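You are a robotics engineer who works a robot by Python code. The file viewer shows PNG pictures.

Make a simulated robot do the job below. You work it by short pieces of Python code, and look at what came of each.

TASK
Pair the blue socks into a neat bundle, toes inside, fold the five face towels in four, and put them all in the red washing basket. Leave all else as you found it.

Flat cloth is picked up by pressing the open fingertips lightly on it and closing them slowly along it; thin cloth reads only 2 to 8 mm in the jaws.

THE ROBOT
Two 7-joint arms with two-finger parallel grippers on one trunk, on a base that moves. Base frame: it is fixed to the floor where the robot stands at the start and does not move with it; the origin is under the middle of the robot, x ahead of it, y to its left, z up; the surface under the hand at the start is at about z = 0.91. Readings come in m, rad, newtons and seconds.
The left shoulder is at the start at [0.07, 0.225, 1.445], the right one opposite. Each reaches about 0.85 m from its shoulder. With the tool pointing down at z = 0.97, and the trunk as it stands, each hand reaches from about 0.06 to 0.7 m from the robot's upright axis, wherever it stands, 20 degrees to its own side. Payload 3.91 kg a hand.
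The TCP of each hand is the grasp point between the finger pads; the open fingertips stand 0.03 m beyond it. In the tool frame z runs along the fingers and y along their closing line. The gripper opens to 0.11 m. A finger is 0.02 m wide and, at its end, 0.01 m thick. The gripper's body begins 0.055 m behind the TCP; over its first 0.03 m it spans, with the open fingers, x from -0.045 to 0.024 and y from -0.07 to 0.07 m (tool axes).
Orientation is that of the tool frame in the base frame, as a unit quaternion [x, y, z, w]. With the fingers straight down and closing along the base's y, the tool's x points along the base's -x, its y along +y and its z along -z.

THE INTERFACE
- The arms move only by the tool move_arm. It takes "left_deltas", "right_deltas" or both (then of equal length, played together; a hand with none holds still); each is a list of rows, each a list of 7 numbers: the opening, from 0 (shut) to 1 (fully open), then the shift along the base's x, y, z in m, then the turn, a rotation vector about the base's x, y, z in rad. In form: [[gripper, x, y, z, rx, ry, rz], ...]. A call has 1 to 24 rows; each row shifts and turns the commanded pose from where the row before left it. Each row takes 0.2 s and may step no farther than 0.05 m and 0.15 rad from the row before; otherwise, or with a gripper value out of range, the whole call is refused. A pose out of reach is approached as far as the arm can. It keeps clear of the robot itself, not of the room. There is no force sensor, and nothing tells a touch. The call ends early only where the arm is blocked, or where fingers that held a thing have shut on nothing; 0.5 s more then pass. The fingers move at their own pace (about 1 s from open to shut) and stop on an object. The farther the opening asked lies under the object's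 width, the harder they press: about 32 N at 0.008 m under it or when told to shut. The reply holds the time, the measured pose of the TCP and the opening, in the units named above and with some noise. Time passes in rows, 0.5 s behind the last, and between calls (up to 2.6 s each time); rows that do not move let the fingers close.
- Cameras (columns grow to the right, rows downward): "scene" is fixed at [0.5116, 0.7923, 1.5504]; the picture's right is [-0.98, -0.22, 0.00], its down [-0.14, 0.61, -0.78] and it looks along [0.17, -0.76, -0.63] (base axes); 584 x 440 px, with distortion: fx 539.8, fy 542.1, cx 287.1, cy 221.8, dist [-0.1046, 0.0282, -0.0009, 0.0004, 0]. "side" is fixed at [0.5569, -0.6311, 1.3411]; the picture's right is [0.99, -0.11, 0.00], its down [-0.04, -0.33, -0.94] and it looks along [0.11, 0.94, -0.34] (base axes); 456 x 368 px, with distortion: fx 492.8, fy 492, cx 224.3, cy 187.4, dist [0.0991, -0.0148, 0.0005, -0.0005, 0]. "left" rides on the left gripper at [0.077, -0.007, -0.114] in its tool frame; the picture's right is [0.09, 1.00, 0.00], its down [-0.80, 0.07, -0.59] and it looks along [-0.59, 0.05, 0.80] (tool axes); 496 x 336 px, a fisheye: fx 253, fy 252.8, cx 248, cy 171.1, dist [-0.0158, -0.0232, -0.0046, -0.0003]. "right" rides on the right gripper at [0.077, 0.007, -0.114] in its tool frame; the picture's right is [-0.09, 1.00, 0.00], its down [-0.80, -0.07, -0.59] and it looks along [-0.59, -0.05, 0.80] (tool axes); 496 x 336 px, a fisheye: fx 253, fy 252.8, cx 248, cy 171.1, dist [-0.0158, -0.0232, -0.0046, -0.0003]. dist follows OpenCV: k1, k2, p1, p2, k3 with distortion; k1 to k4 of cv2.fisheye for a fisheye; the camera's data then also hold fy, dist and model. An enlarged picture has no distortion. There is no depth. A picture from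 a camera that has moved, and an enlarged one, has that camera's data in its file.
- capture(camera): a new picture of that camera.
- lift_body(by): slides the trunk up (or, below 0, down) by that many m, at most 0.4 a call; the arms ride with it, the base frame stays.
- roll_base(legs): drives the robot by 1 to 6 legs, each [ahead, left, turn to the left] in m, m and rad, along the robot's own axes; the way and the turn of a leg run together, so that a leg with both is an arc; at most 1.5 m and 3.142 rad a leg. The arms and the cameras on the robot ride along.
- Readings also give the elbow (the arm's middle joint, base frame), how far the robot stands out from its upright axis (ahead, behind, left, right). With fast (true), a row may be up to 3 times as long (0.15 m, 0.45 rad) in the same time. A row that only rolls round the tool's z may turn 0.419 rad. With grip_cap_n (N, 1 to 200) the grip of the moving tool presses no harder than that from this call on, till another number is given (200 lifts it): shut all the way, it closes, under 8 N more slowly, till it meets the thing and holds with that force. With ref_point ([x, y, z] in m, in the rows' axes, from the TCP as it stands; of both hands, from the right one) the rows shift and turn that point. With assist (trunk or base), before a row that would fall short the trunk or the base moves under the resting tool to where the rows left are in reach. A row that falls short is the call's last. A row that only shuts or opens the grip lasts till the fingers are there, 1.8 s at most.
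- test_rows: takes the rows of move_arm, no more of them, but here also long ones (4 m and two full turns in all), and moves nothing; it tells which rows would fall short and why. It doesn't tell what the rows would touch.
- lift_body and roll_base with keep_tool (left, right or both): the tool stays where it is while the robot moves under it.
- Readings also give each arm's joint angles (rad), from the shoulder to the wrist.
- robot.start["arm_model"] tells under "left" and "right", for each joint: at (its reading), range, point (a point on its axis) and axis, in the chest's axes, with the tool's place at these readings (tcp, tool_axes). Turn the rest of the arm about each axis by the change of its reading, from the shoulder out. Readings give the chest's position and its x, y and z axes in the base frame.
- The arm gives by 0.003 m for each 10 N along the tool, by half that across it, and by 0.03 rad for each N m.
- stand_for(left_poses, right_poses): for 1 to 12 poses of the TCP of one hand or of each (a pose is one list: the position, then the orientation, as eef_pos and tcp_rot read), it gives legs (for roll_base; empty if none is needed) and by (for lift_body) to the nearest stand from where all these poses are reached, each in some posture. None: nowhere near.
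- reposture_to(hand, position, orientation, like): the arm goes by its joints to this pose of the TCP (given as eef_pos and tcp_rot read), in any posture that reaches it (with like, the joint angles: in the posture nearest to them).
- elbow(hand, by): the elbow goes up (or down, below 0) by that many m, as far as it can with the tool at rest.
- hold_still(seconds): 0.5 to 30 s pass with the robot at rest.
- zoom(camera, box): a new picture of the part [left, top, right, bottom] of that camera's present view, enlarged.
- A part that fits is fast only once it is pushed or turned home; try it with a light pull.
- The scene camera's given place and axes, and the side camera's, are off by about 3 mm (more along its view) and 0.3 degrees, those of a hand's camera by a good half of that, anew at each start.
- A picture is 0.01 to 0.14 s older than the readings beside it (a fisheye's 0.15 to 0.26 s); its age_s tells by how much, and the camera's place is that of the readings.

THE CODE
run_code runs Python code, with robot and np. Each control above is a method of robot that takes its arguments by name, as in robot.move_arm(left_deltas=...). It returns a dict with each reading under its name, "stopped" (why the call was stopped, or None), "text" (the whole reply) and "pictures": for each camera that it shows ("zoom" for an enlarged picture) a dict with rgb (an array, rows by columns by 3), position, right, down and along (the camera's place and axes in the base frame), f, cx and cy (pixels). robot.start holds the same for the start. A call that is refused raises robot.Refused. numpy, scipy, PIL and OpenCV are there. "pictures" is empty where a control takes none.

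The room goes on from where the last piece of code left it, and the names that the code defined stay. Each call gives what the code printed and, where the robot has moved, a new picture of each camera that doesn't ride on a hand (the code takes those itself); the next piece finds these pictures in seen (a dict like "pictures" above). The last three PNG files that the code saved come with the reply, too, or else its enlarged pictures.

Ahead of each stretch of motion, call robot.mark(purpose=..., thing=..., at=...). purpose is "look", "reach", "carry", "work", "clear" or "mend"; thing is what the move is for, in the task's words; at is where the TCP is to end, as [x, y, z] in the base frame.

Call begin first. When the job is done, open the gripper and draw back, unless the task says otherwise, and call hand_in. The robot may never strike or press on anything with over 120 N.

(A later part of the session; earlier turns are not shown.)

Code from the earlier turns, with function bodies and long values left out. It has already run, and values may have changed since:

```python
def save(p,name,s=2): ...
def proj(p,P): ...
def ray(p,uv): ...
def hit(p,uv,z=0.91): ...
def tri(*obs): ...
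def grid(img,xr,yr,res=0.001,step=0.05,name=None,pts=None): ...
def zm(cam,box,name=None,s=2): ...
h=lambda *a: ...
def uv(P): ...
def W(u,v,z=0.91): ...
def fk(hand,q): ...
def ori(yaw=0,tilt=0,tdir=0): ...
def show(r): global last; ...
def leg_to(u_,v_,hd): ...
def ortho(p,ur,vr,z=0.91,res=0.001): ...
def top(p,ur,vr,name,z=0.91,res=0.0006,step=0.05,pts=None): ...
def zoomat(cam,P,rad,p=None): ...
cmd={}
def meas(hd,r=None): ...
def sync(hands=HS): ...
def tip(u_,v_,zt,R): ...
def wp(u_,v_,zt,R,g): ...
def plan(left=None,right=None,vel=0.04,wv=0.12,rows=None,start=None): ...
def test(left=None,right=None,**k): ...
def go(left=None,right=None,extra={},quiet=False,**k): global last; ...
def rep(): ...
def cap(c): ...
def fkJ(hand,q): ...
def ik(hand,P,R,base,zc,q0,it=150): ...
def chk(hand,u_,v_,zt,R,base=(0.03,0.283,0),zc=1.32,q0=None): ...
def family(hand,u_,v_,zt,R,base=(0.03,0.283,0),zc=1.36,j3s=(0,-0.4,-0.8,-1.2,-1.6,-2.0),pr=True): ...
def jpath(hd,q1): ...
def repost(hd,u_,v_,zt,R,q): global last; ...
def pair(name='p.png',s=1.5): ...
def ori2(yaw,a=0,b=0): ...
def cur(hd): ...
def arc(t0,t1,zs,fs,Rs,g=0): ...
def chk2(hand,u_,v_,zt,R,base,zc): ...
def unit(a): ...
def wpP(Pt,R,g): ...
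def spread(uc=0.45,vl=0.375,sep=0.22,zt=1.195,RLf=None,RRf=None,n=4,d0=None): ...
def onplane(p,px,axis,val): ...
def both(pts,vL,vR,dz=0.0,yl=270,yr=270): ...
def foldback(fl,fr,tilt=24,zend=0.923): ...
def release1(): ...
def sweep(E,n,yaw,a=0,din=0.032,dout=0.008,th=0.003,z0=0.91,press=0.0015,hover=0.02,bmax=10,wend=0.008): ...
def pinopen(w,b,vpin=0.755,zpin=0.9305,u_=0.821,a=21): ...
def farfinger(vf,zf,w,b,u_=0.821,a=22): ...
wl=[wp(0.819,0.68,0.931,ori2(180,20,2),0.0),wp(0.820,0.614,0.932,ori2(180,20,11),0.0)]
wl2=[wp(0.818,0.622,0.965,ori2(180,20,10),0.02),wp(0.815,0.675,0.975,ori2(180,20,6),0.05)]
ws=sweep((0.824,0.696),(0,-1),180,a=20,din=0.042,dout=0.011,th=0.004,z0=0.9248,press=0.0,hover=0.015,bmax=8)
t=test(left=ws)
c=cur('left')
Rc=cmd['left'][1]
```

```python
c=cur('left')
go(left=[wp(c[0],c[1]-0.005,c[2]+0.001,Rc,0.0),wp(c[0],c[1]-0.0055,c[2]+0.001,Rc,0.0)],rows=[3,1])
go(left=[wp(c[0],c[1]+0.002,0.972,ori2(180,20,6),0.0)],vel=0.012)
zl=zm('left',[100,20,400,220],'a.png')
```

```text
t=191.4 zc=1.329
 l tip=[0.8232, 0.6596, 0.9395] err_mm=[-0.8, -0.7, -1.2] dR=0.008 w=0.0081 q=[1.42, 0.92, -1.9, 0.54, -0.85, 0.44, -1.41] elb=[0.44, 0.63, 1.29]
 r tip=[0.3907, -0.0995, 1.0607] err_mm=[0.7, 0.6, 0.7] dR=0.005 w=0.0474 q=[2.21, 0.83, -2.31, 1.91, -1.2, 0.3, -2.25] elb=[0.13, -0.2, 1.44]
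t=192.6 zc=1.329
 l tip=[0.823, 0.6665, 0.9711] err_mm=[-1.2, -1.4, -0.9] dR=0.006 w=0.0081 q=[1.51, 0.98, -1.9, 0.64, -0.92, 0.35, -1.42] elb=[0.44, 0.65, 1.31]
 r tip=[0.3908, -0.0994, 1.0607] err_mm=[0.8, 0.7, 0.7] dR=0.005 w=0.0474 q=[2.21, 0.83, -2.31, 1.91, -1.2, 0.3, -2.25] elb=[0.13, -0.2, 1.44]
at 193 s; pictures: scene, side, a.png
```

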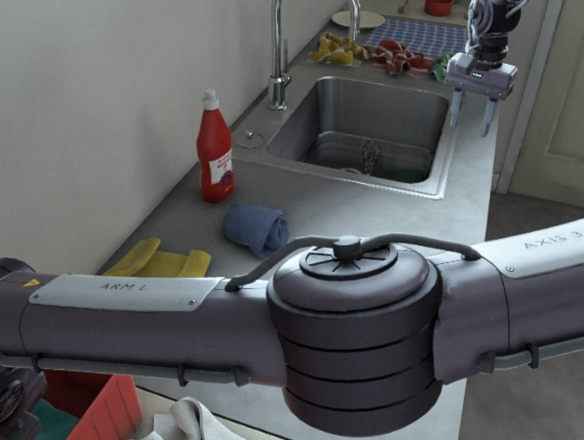

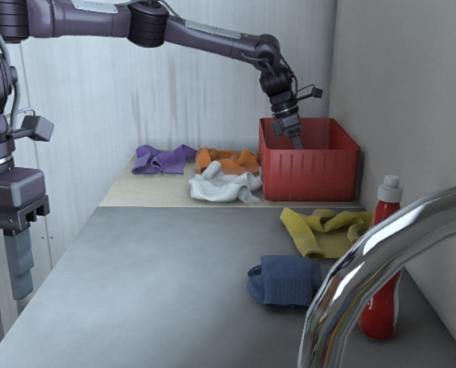

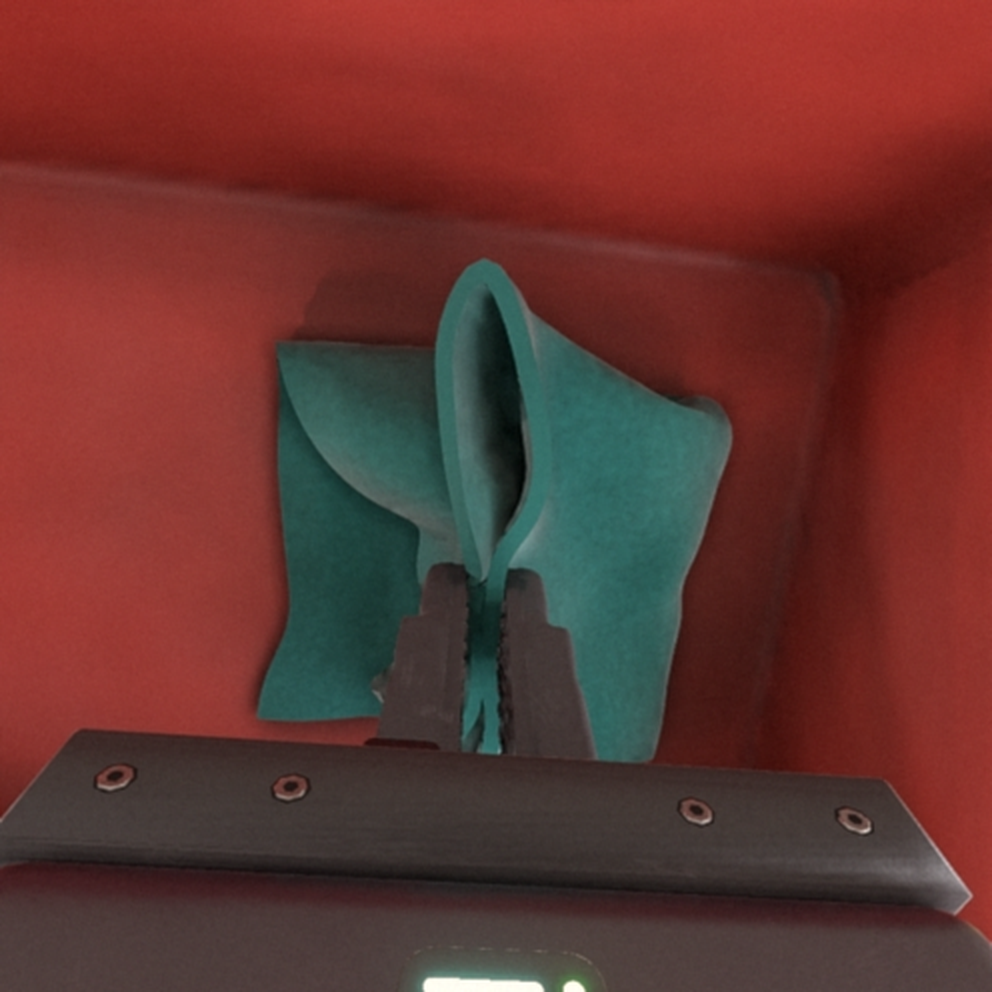

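```python
go(left=[wp(c[0],0.658,0.948,ori2(180,20,6),0.0),wp(c[0],0.661,0.947,ori2(180,20,6),0.019),wp(c[0],0.6612,0.947,ori2(180,20,6),0.019)],rows=[3,2,1])
zl=zm('left',[100,20,400,220],'a.png')
```

```text
t=193.9 zc=1.329
 l tip=[0.8226, 0.6598, 0.9459] err_mm=[-1.5, -1.2, -1.1] dR=0.006 w=0.0192 q=[1.44, 0.94, -1.89, 0.6, -0.87, 0.37, -1.4] elb=[0.44, 0.64, 1.3]
 r tip=[0.3908, -0.0995, 1.0607] err_mm=[0.8, 0.6, 0.7] dR=0.005 w=0.0474 q=[2.21, 0.83, -2.31, 1.91, -1.2, 0.3, -2.25] elb=[0.13, -0.2, 1.44]
at 194 s; pictures: scene, side, a.png
```

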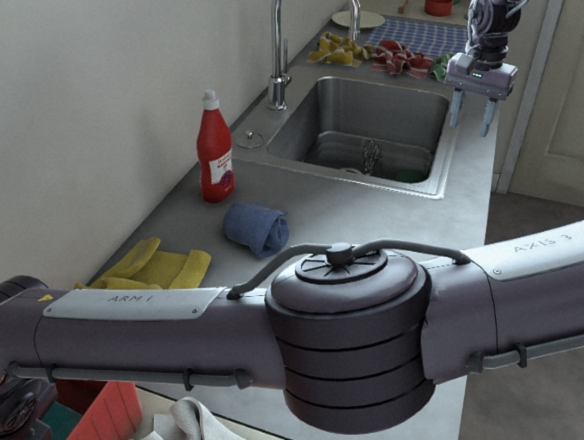

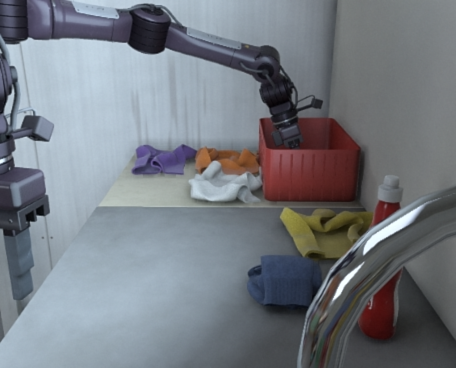

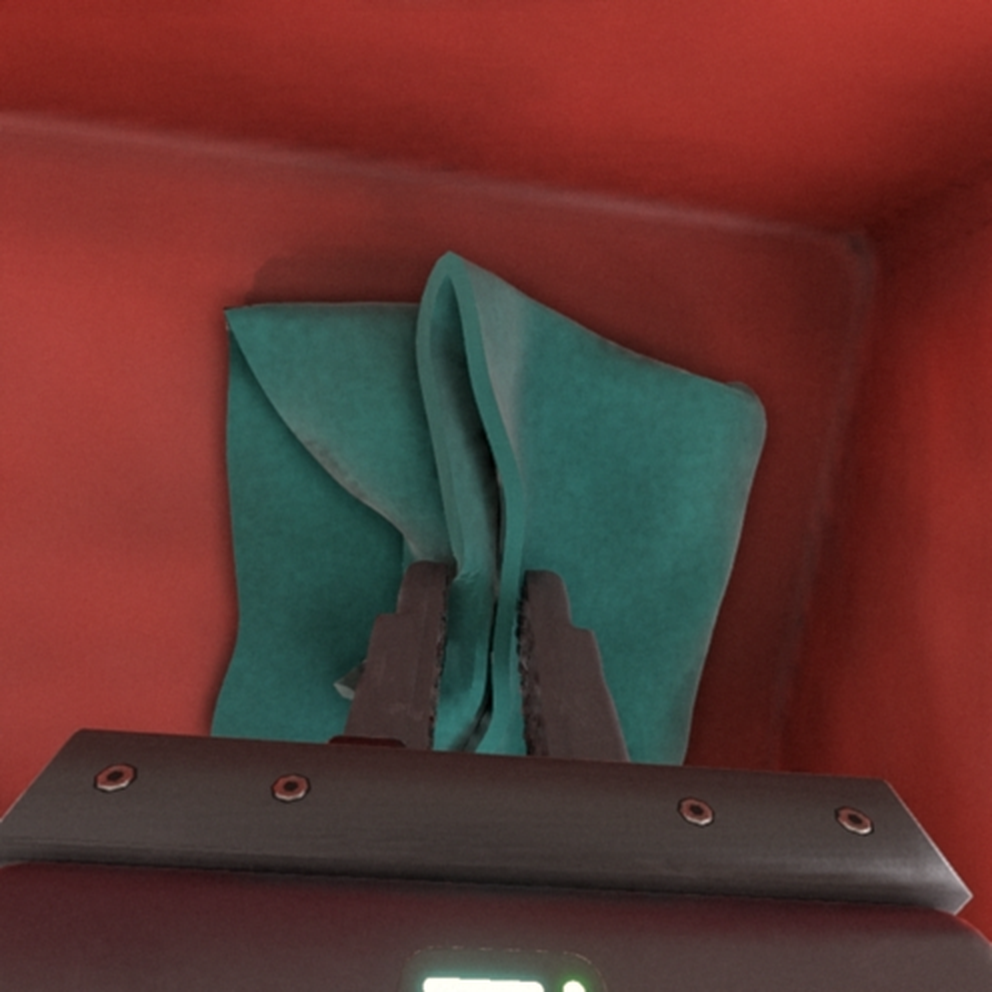

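```python
Rq=ori2(180,23,4)
wl=[wp(0.830,0.663,0.947,ori2(180,21,5),0.027),wp(0.852,0.665,0.946,Rq,0.029)]
t=test(left=wl,rows=[2,3])
if 'every row' in t['text']:
    go(left=wl,rows=[2,3])
    zl=zm('left',[150,40,350,220],'a.png')
```

```text
N 5 every row is in reach
t=196.3 zc=1.329
 l tip=[0.8504, 0.6645, 0.9447] err_mm=[-1.7, -0.4, -1.3] dR=0.005 w=0.0282 q=[1.4, 0.82, -1.93, 0.4, -0.81, 0.42, -1.39] elb=[0.45, 0.61, 1.29]
 r tip=[0.3906, -0.0993, 1.0608] err_mm=[0.6, 0.8, 0.8] dR=0.005 w=0.0474 q=[2.21, 0.83, -2.31, 1.91, -1.2, 0.3, -2.25] elb=[0.13, -0.2, 1.44]
at 196 s; pictures: scene, side, a.png
```

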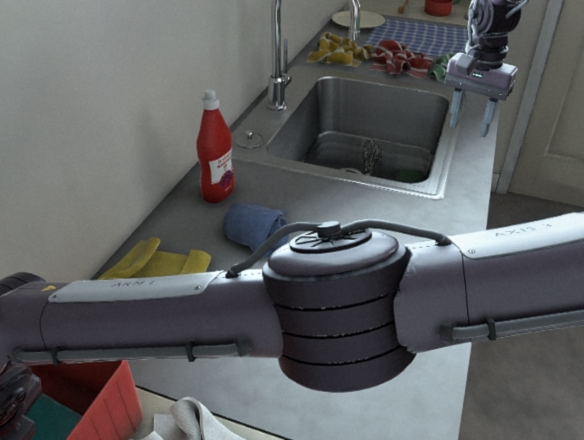

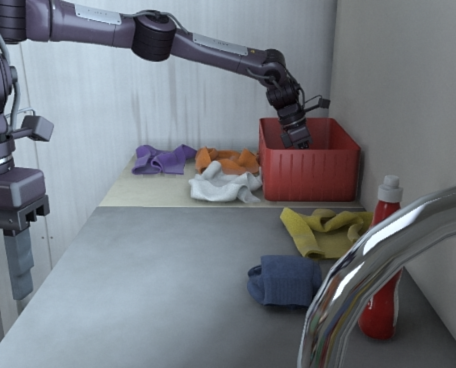

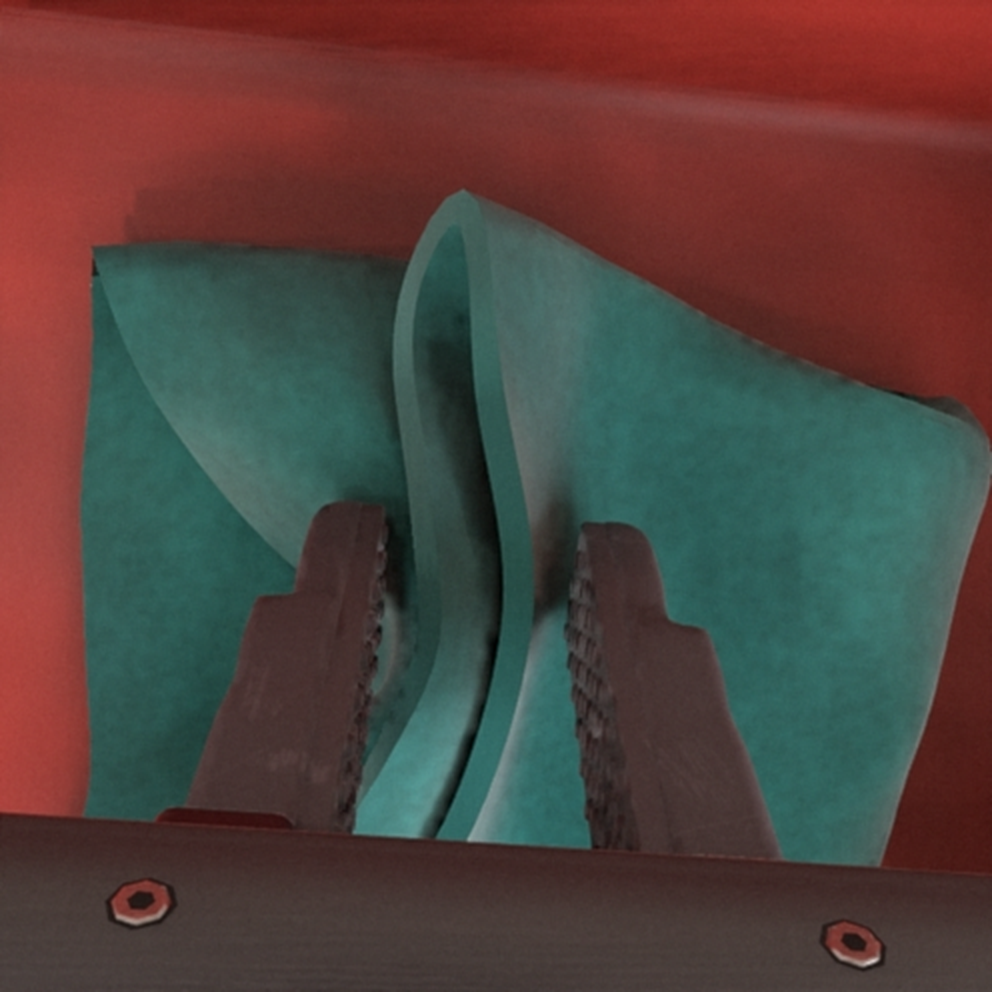

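```python
Rq=ori2(180,24,3)
go(left=[wp(0.858,0.672,0.9465,Rq,0.0),wp(0.858,0.6725,0.9465,Rq,0.0)],rows=[4,1])
go(left=[wp(0.856,0.660,1.0,ori2(180,24,3),0.0)],vel=0.018)
zl=zm('left',[100,20,400,220],'a.png')
```

```text
t=197.8 zc=1.329
 l tip=[0.8573, 0.6718, 0.945] err_mm=[-0.6, -0.5, -1.5] dR=0.007 w=0.0087 q=[1.4, 0.78, -2.03, 0.34, -0.74, 0.5, -1.33] elb=[0.46, 0.6, 1.28]
 r tip=[0.3907, -0.0994, 1.0607] err_mm=[0.7, 0.7, 0.7] dR=0.005 w=0.0474 q=[2.21, 0.83, -2.31, 1.91, -1.2, 0.3, -2.25] elb=[0.13, -0.2, 1.44]
t=199.5 zc=1.329
 l tip=[0.855, 0.6593, 0.999] err_mm=[-1.0, -0.6, -1.0] dR=0.004 w=0.0084 q=[1.57, 0.91, -1.97, 0.58, -0.89, 0.34, -1.37] elb=[0.45, 0.63, 1.32]
 r tip=[0.3908, -0.0995, 1.0606] err_mm=[0.8, 0.6, 0.6] dR=0.005 w=0.0474 q=[2.21, 0.83, -2.31, 1.91, -1.2, 0.3, -2.25] elb=[0.13, -0.2, 1.44]
at 200 s; pictures: scene, side, a.png
```

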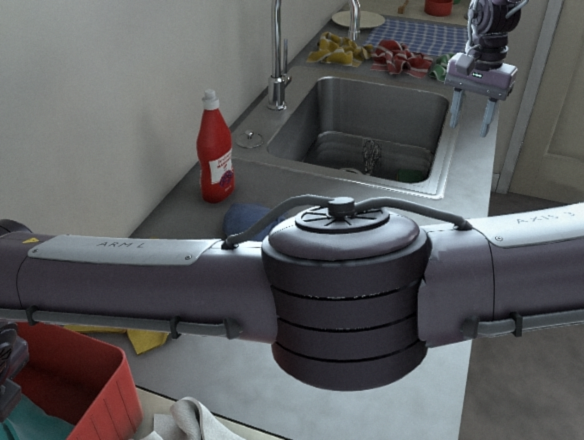

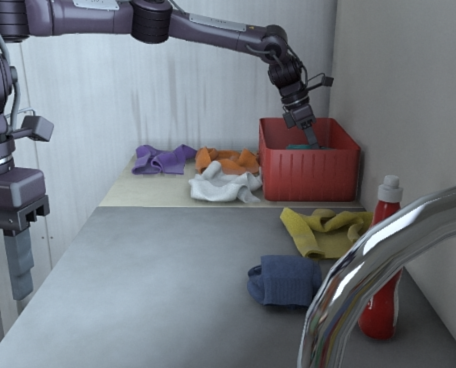

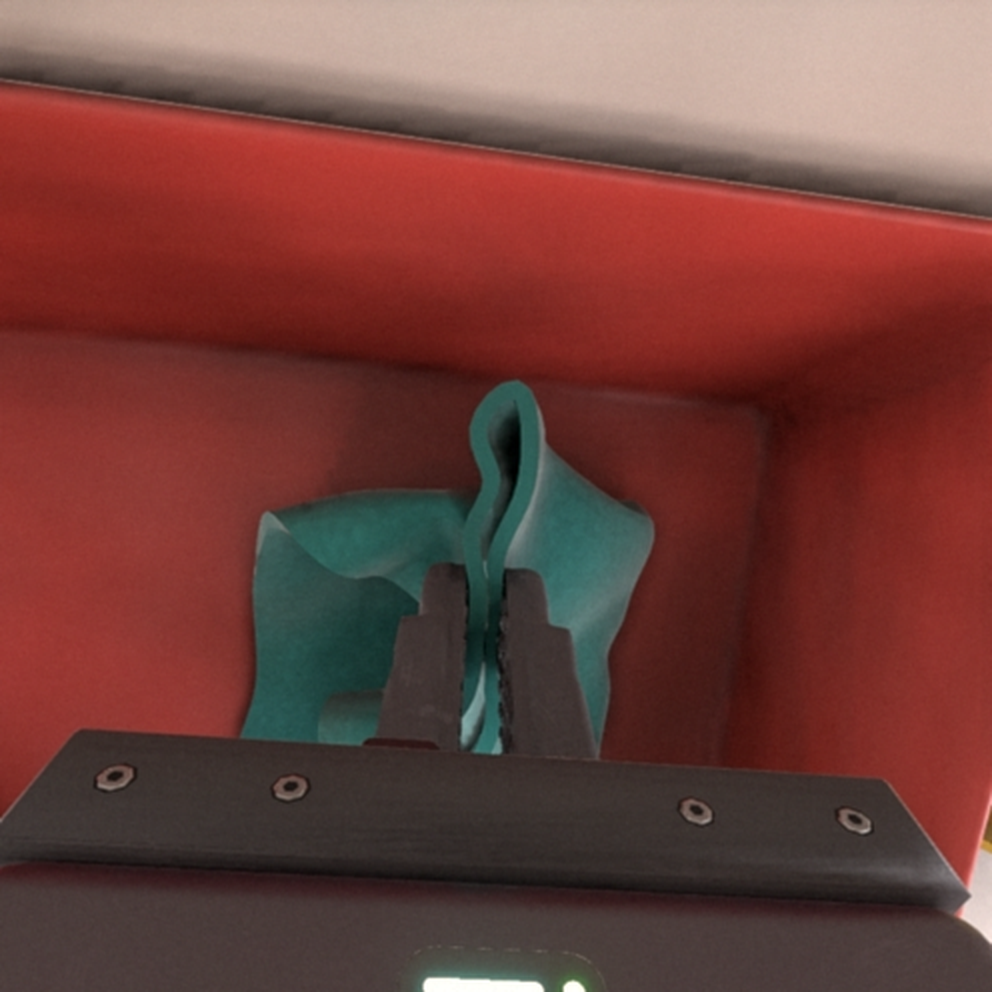

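```python
wl=[wp(0.84,0.645,1.13,ori2(180,28,0),0),wp(0.78,0.60,1.27,ori2(180,36,0),0),wp(0.57,0.39,1.28,ori2(180,26,0),0)]
t=test(left=wl)
if 'every row' in t['text']:
    robot.mark(purpose='mend',thing='teal towel, take it out to refold',at=W(0.557,0.39,1.307).tolist())
    go(left=wl)
    ps=zm('side',[100,0,300,240],'a.png')
    pc=zm('scene',[200,70,420,330],'b.png')
    zl=zm('left',[150,0,350,200],'c.png',1)
```

```text
N 16 every row is in reach
t=204.0 zc=1.330
 l tip=[0.5691, 0.3892, 1.2797] err_mm=[-0.8, -0.7, -0.3] dR=0.003 w=0.0084 q=[2.78, 0.87, -2.21, 2.12, -1.46, 0.33, -0.17] elb=[0.34, 0.66, 1.52]
 r tip=[0.3903, -0.1004, 1.0605] err_mm=[0.3, -0.4, 0.5] dR=0.004 w=0.0474 q=[2.2, 0.83, -2.31, 1.91, -1.2, 0.3, -2.25] elb=[0.13, -0.2, 1.45]
at 205 s; pictures: scene, side, a.png, b.png, c.png
```

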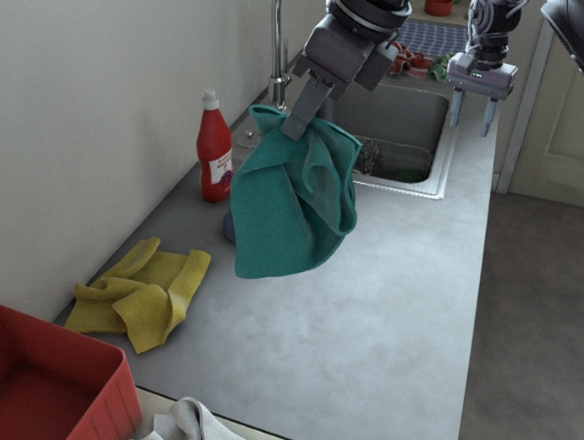

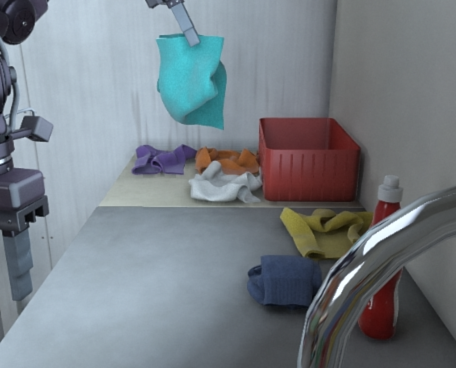

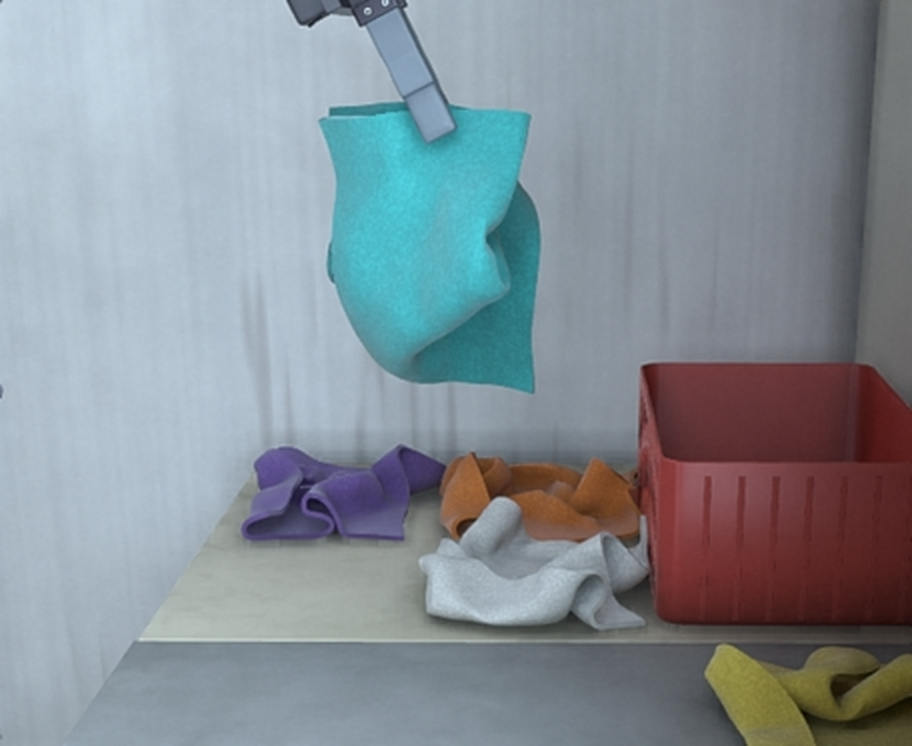

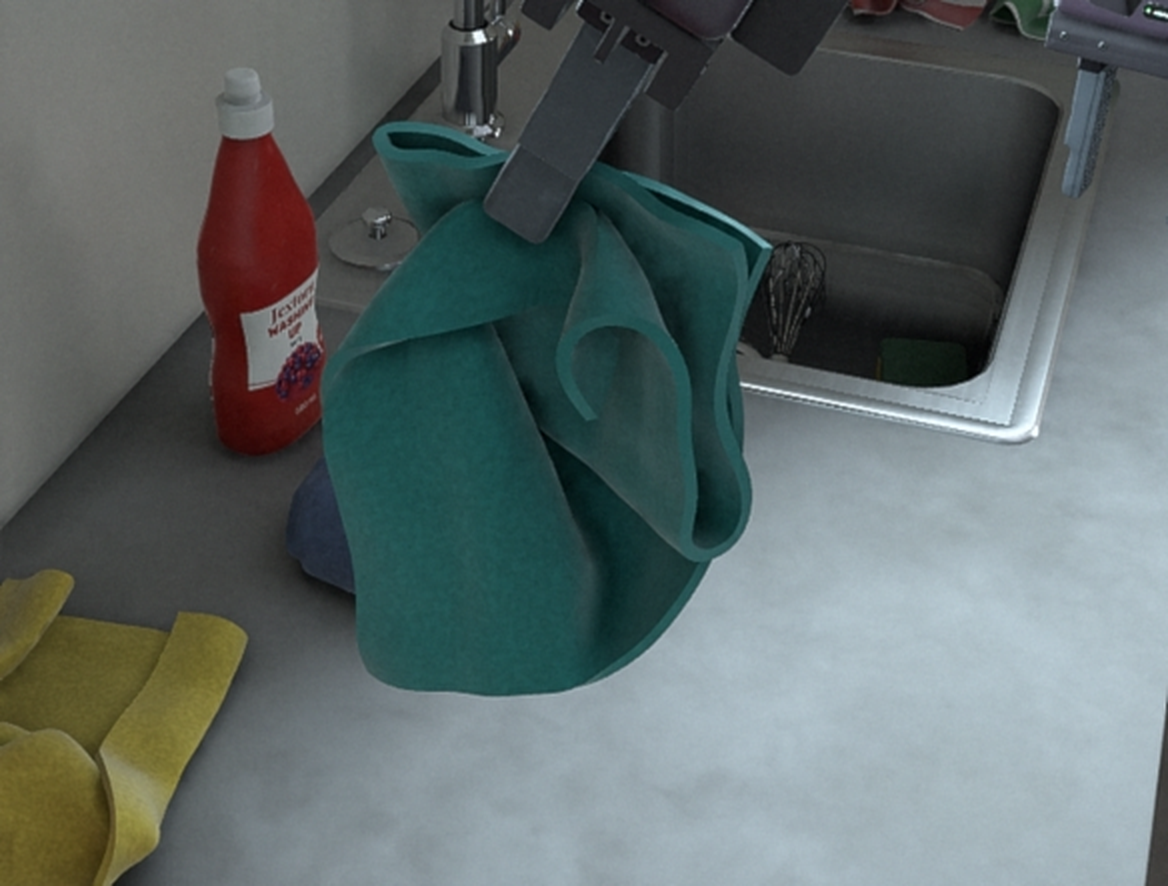

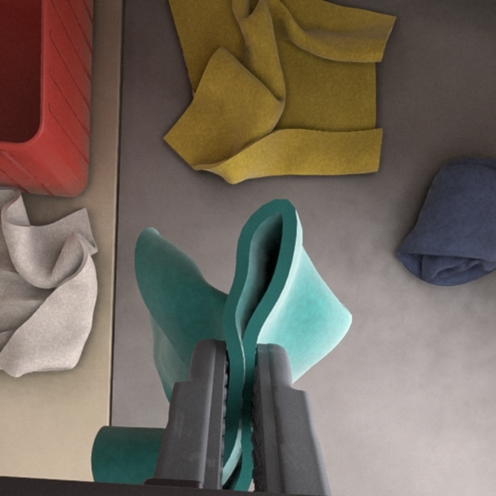

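```python
A=W(*cur('left'))
c4,e=tri((ps,h(320,119)),(pc,h(768,248))); print('L4 corner rel',uv(c4-A),e)
c3,e=tri((ps,h(331,108)),(pc,h(745,243))); print('L3 corner rel',uv(c3-A),e)
cf,e=tri((ps,h(529,114)),(pc,h(377,135))); print('far rel',uv(cf-A),e)
for zz,vv in ((1.20,0.33),(1.18,0.33)):
  for yw,aa in ((270,90),(270,100)):
    Rr=ori2(yw,aa,0)
    wl=[wp(0.56,0.36,1.25,ori2(225,24,0),0),wp(0.54,vv,zz,ori2(270,22,0),0),wp(0.54,vv,zz,ori2(270,22,0),0)]
    wr=[wp(0.44,0.02,1.12,ori2(262,45,0),0.04),wp(0.54,vv-0.125,zz+0.002,Rr,0.036),wp(0.54,vv-0.045,zz+0.002,Rr,0.036)]
    print(zz,yw,aa); test(left=wl,right=wr)
```

```text
L4 corner rel [-0.076  0.018  0.01 ] [0.0015647941132439413, 0.0015647941132439654]
L3 corner rel [-0.071  0.027  0.016] [0.0020257388626226873, 0.0020257388626226613]
far rel [ 0.05  -0.003  0.013] [0.0013728261425077447, 0.0013728261425078917]
1.2 270 90
N 16 every row is in reach
1.2 270 100
N 17 every row is in reach
1.18 270 90
N 16 every row is in reach
1.18 270 100
N 17 every row is in reach
at 205 s; pictures: scene, side
```

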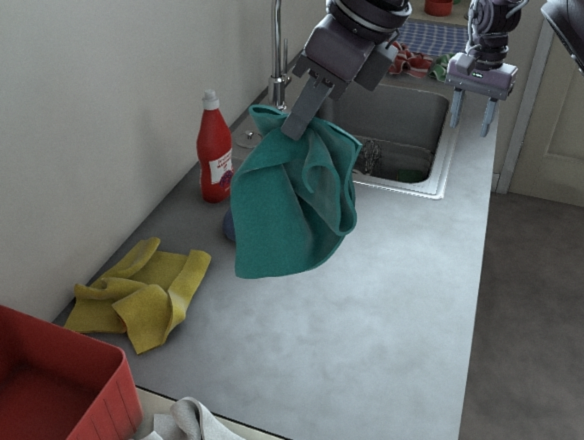

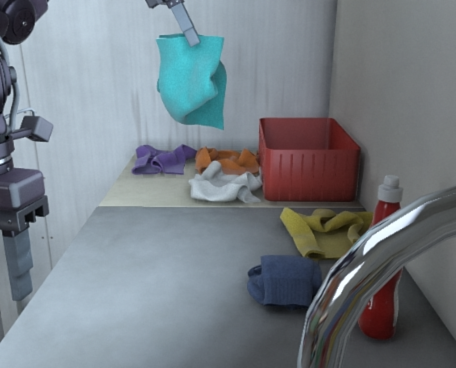

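```python
Rr=ori2(270,90,0); RLh=ori2(270,25,0)
wl=[wp(0.56,0.36,1.25,ori2(225,25,0),0),wp(0.54,0.33,1.19,RLh,0)]
wr=[wp(0.44,0.02,1.11,ori2(262,45,0),0.048),wp(0.523,0.20,1.192,Rr,0.048)]
t=test(left=wl,right=wr)
if 'every row' in t['text']:
    robot.mark(purpose='mend',thing='teal towel, steady its top edge',at=W(0.525,0.26,1.192).tolist())
    go(left=wl,right=wr)
    zr=zm('right',[150,0,350,200],'a.png')
    pc=zm('scene',[250,110,420,300],'b.png')
```

```text
N 14 every row is in reach
t=208.4 zc=1.330
 l tip=[0.5398, 0.3286, 1.1893] err_mm=[-0.2, -1.5, -0.8] dR=0.004 w=0.0084 q=[2.53, 0.07, -2.51, 1.71, -1.31, 0.89, 1.41] elb=[0.36, 0.43, 1.57]
 r tip=[0.5239, 0.1995, 1.1926] err_mm=[1.0, -0.5, 0.6] dR=0.005 w=0.0474 q=[1.32, 0.65, -1.56, 1.49, -0.19, 1.06, -1.97] elb=[0.2, -0.18, 1.27]
at 209 s; pictures: scene, side, a.png, b.png
```

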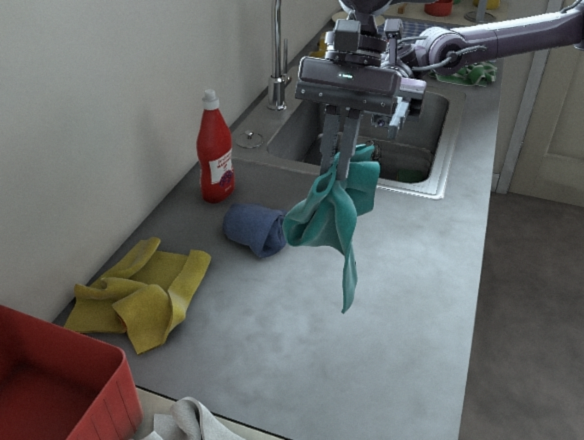

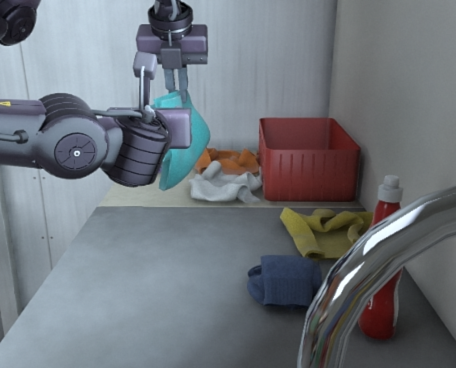

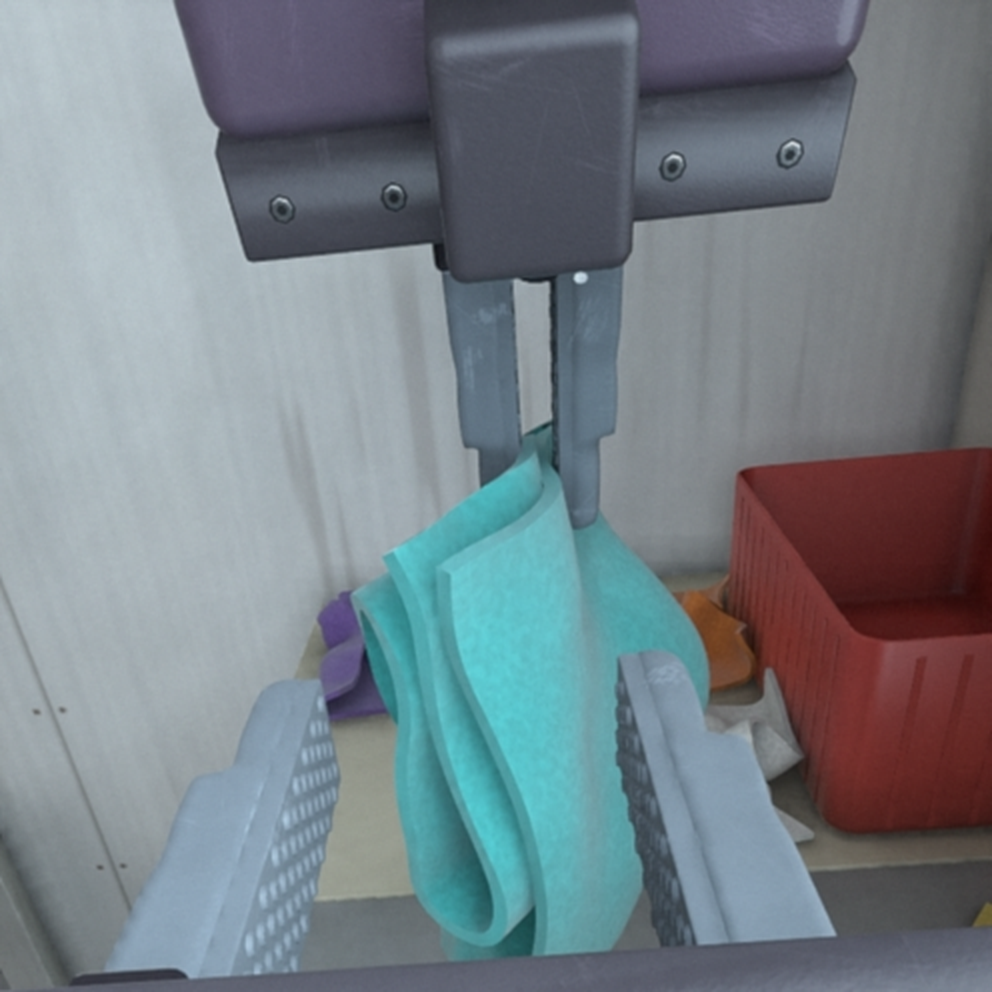

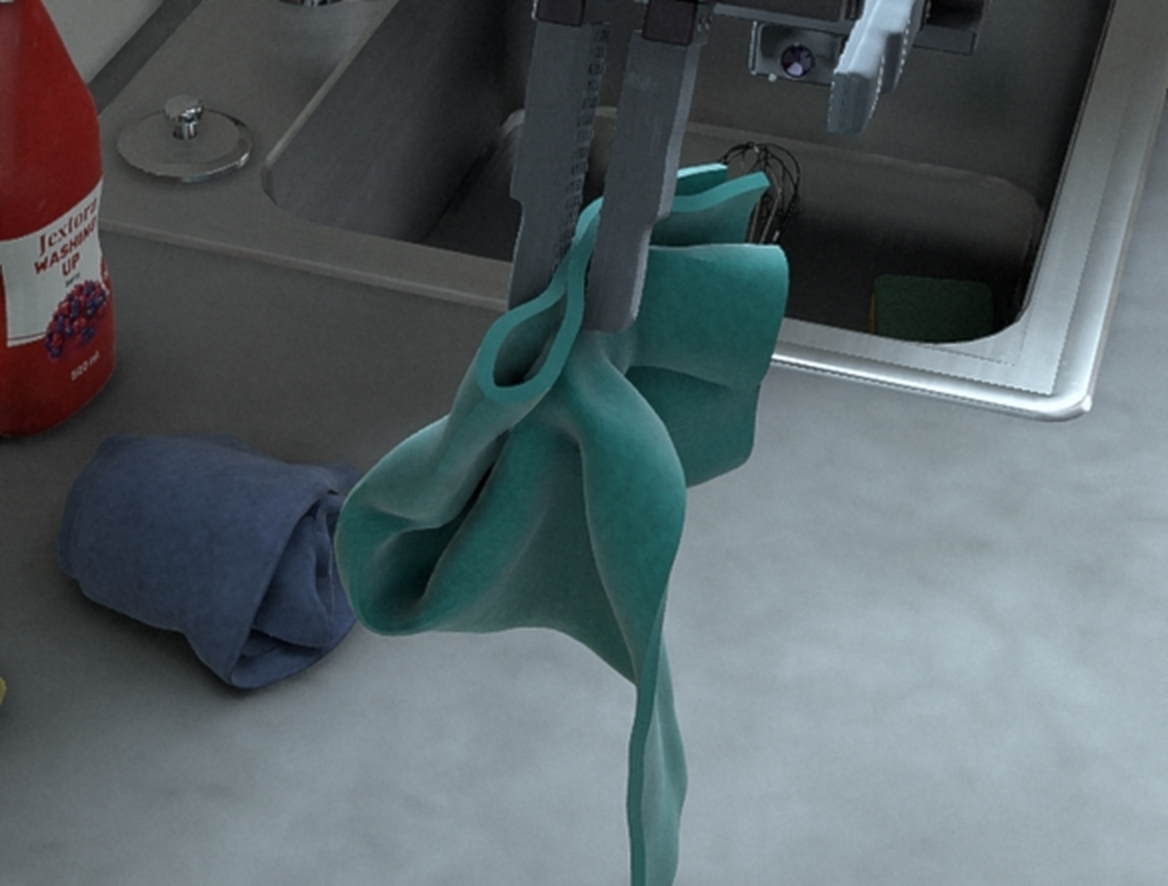

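```python
for nm,a_,b_ in (('L4',(440,572),(724,166)),('L3',(388,553),(765,174)),('L2',(355,595),(783,247))):
    X,e=tri((zr,h(*a_)),(pc,h(*b_))); print(nm,uv(X),np.round(e,4))
print('left tip by tri',uv(tri((zr,h(580,528)),(pc,h(530,330)))[0]))
```

```text
L4 [0.515 0.261 1.199] [0.002 0.002]
L3 [0.504 0.266 1.202] [0.002 0.002]
L2 [0.494 0.278 1.188] [0.003 0.003]
left tip by tri [0.55  0.332 1.183]
at 209 s; pictures: none, as the robot has not moved
```

```python
wr=[wp(0.521,0.245,1.2015,Rr,0.046),wp(0.521,0.292,1.2015,Rr,0.046)]
wr2=[wp(0.533,0.292,1.2015,Rr,0.0),wp(0.5335,0.292,1.2015,Rr,0.0)]
t=test(right=wr+wr2)
if 'every row' in t['text']:
    go(right=wr+wr2,rows=[2,3,4,1])
    zr=zm('right',[150,0,350,200],'a.png')
    pc=zm('scene',[290,120,400,230],'b.png')
```

```text
N 4 every row is in reach
t=212.5 zc=1.330
 l tip=[0.5396, 0.3287, 1.1898] err_mm=[-0.5, -1.4, -0.3] dR=0.006 w=0.0084 q=[2.53, 0.07, -2.51, 1.71, -1.31, 0.89, 1.4] elb=[0.36, 0.43, 1.57]
 r tip=[0.534, 0.2909, 1.2023] err_mm=[0.5, -1.1, 0.8] dR=0.002 w=0.0045 q=[1.31, 0.46, -1.54, 1.48, -0.18, 0.88, -1.93] elb=[0.24, -0.14, 1.26]
at 213 s; pictures: scene, side, a.png, b.png
```

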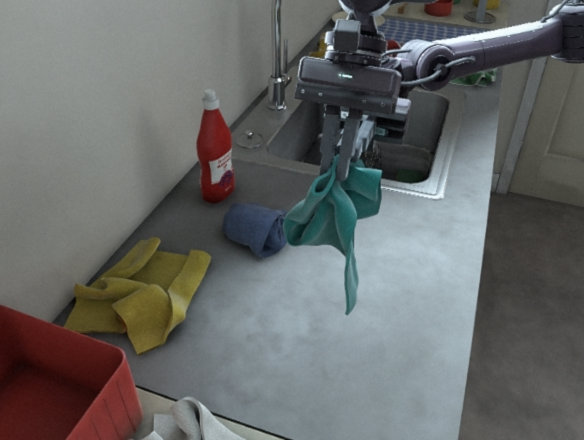

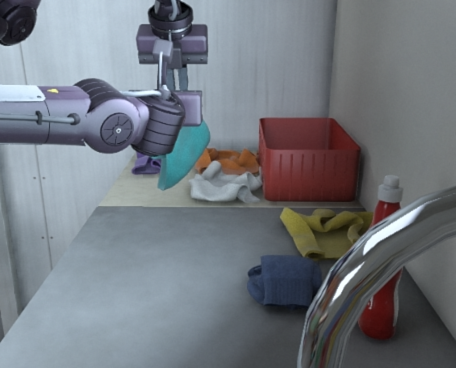

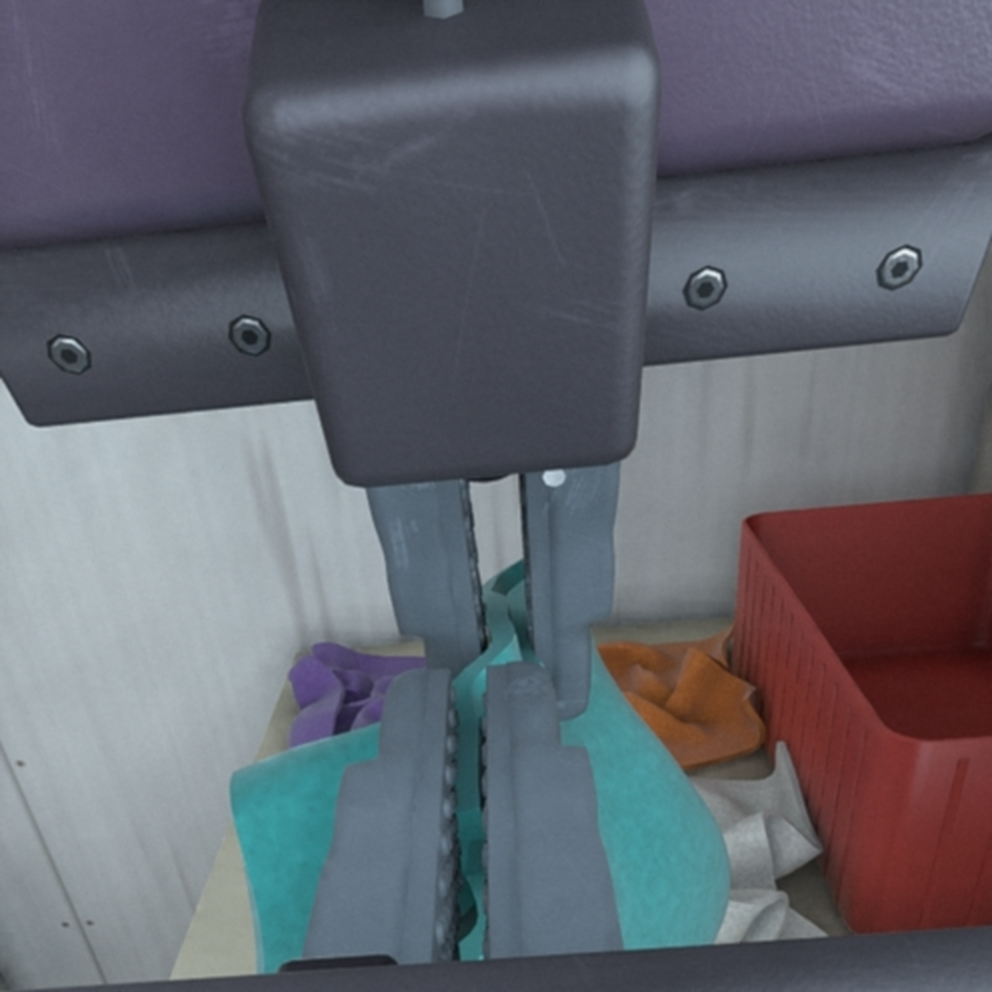

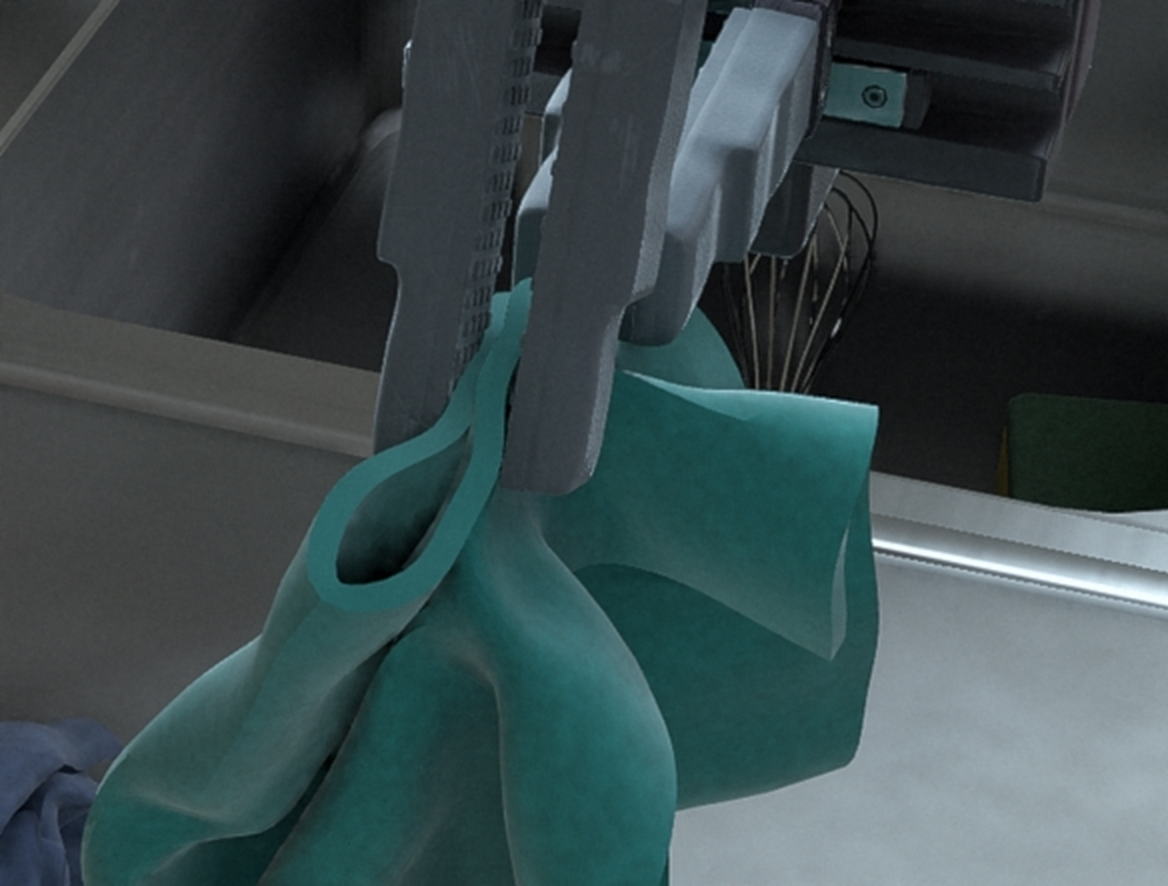

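```python
go(left=[wp(0.537,0.33,1.188,RLh,0.032),wp(0.537,0.3302,1.188,RLh,0.032)],rows=[2,1])
pc=zm('scene',[260,110,430,330],'b.png')
zl=zm('left',[150,0,350,200],'a.png')
```

```text
t=214.6 zc=1.330
 l tip=[0.5361, 0.3286, 1.1878] err_mm=[-0.9, -1.7, -0.3] dR=0.005 w=0.0324 q=[2.53, 0.07, -2.5, 1.72, -1.31, 0.88, 1.42] elb=[0.36, 0.43, 1.57]
 r tip=[0.5341, 0.2912, 1.2023] err_mm=[0.5, -0.8, 0.8] dR=0.002 w=0.0045 q=[1.31, 0.46, -1.54, 1.48, -0.17, 0.88, -1.93] elb=[0.24, -0.14, 1.26]
at 215 s; pictures: scene, side, b.png, a.png
```

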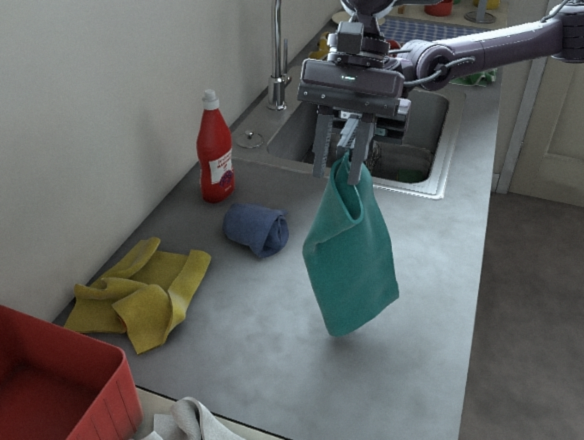

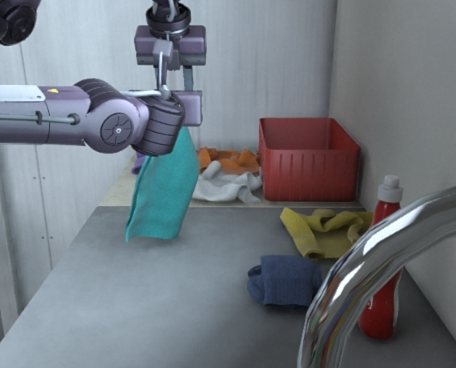

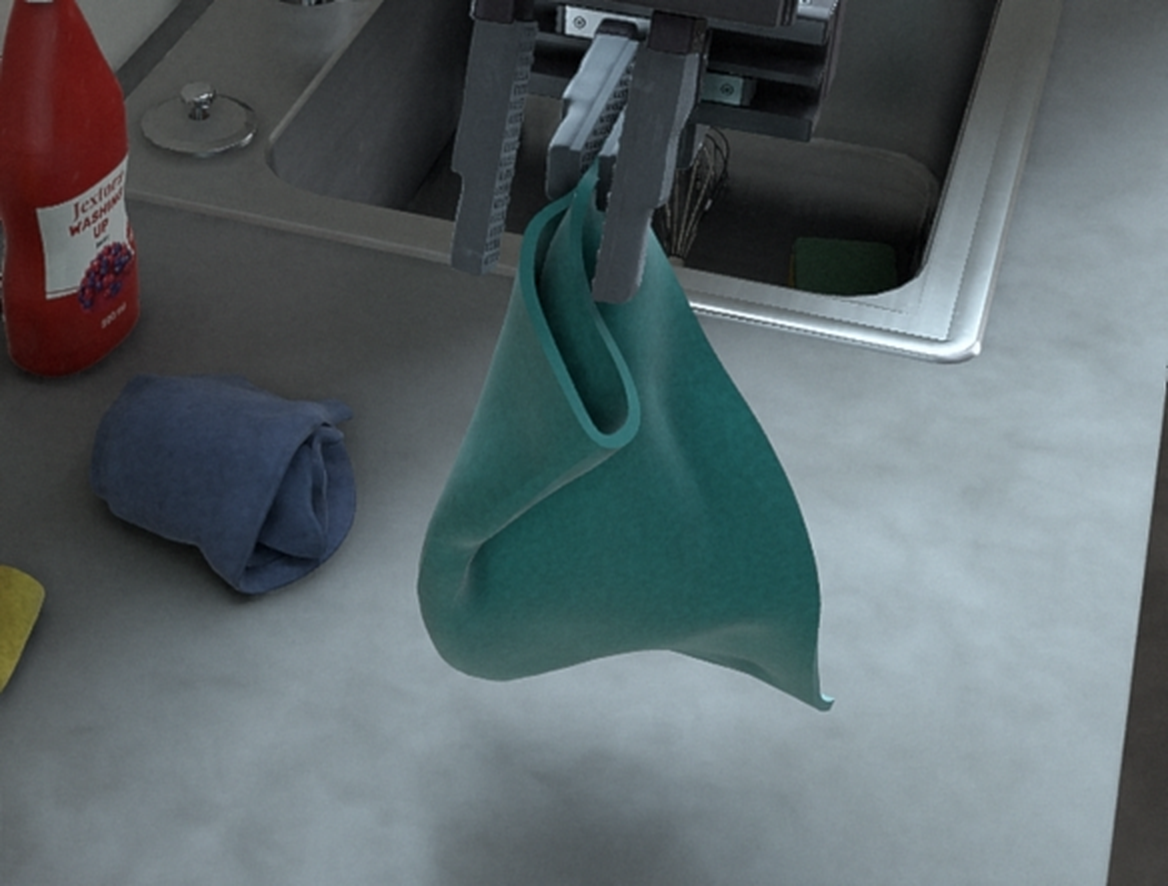

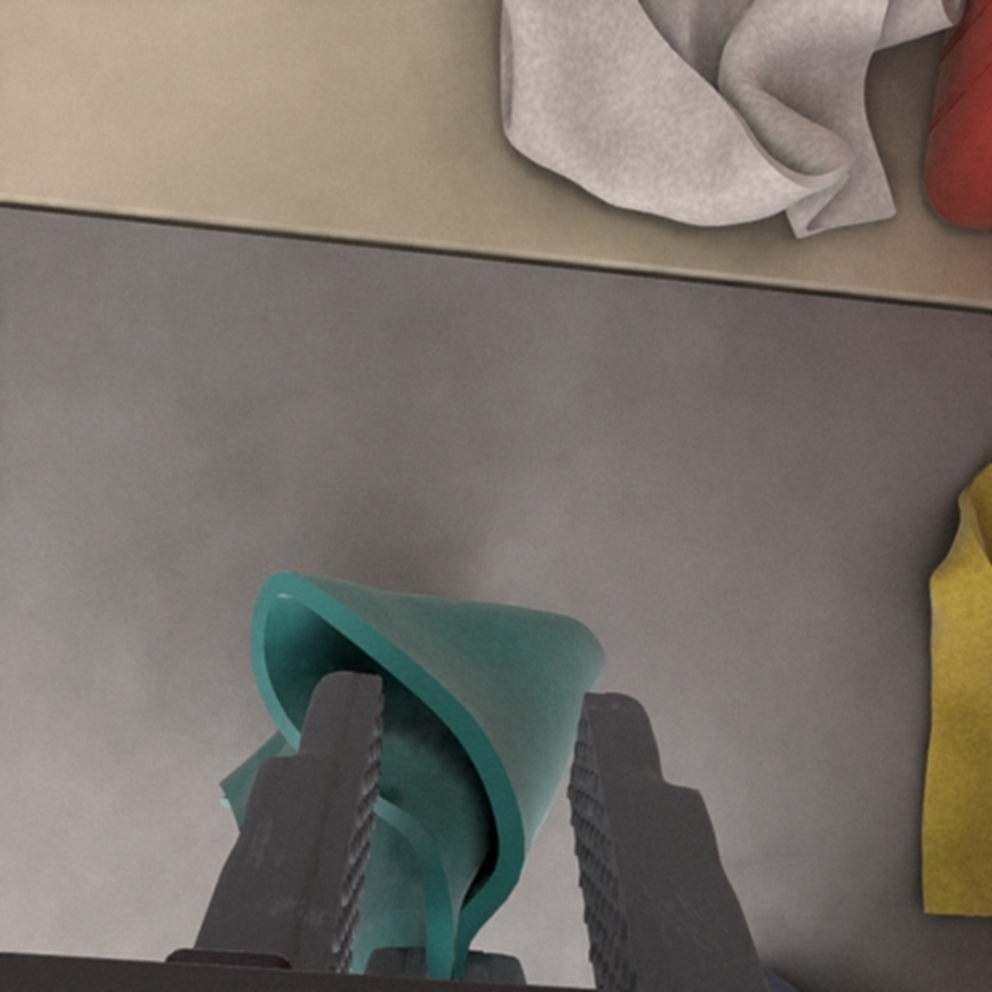

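```python
X,e=tri((zl,h(280,578)),(pc,h(615,443))); print('loop',uv(X),np.round(e,4))
X,e=tri((zl,h(222,792)),(pc,h(828,706))); print('low corners',uv(X),np.round(e,4))
# trace both top edges by epipolar matching
def trace(p1,c1,p2,c2):
    c2=np.array(c2,float); t=np.linspace(0,len(c2)-1,200); cc=np.c_[np.interp(t,range(len(c2)),c2[:,0]),np.interp(t,range(len(c2)),c2[:,1])]/2
    for a_ in c1:
        best=min((tri((p1,h(*a_)),(p2,b_)) for b_ in cc[::2]),key=lambda r:r[1][0]); print(a_,uv(best[0]),round(best[1][0],4))
trace(zl,[(470,920),(510,850),(480,750),(400,670),(330,610)],pc,[(575,195),(532,230),(530,290),(560,370),(595,432)])
```

```text
loop [0.5   0.353 1.153] [0.005 0.005]
low corners [0.441 0.283 0.994] [0.008 0.008]
(470, 920) [0.54  0.273 1.108] 0.0
(510, 850) [0.542 0.308 1.195] 0.0
(480, 750) [0.537 0.322 1.164] 0.0
(400, 670) [0.519 0.336 1.146] 0.0
(330, 610) [0.509 0.348 1.151] 0.0043
at 215 s; pictures: none, as the robot has not moved
```

```python
ps=cap('scene'); pd=cap('side'); save(ps,'s.png'); save(pd,'d.png'); pl,pr=pair('p.png')
rep()
```

```text
t=214.6 zc=1.330
 l tip=[0.5361, 0.3286, 1.1878] err_mm=[-0.9, -1.7, -0.3] dR=0.005 w=0.0324 q=[2.53, 0.07, -2.5, 1.72, -1.31, 0.88, 1.42] elb=[0.36, 0.43, 1.57]
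 r tip=[0.5341, 0.2912, 1.2023] err_mm=[0.5, -0.8, 0.8] dR=0.002 w=0.0045 q=[1.31, 0.46, -1.54, 1.48, -0.17, 0.88, -1.93] elb=[0.24, -0.14, 1.26]
at 219 s; pictures: s.png, d.png, p.png
```

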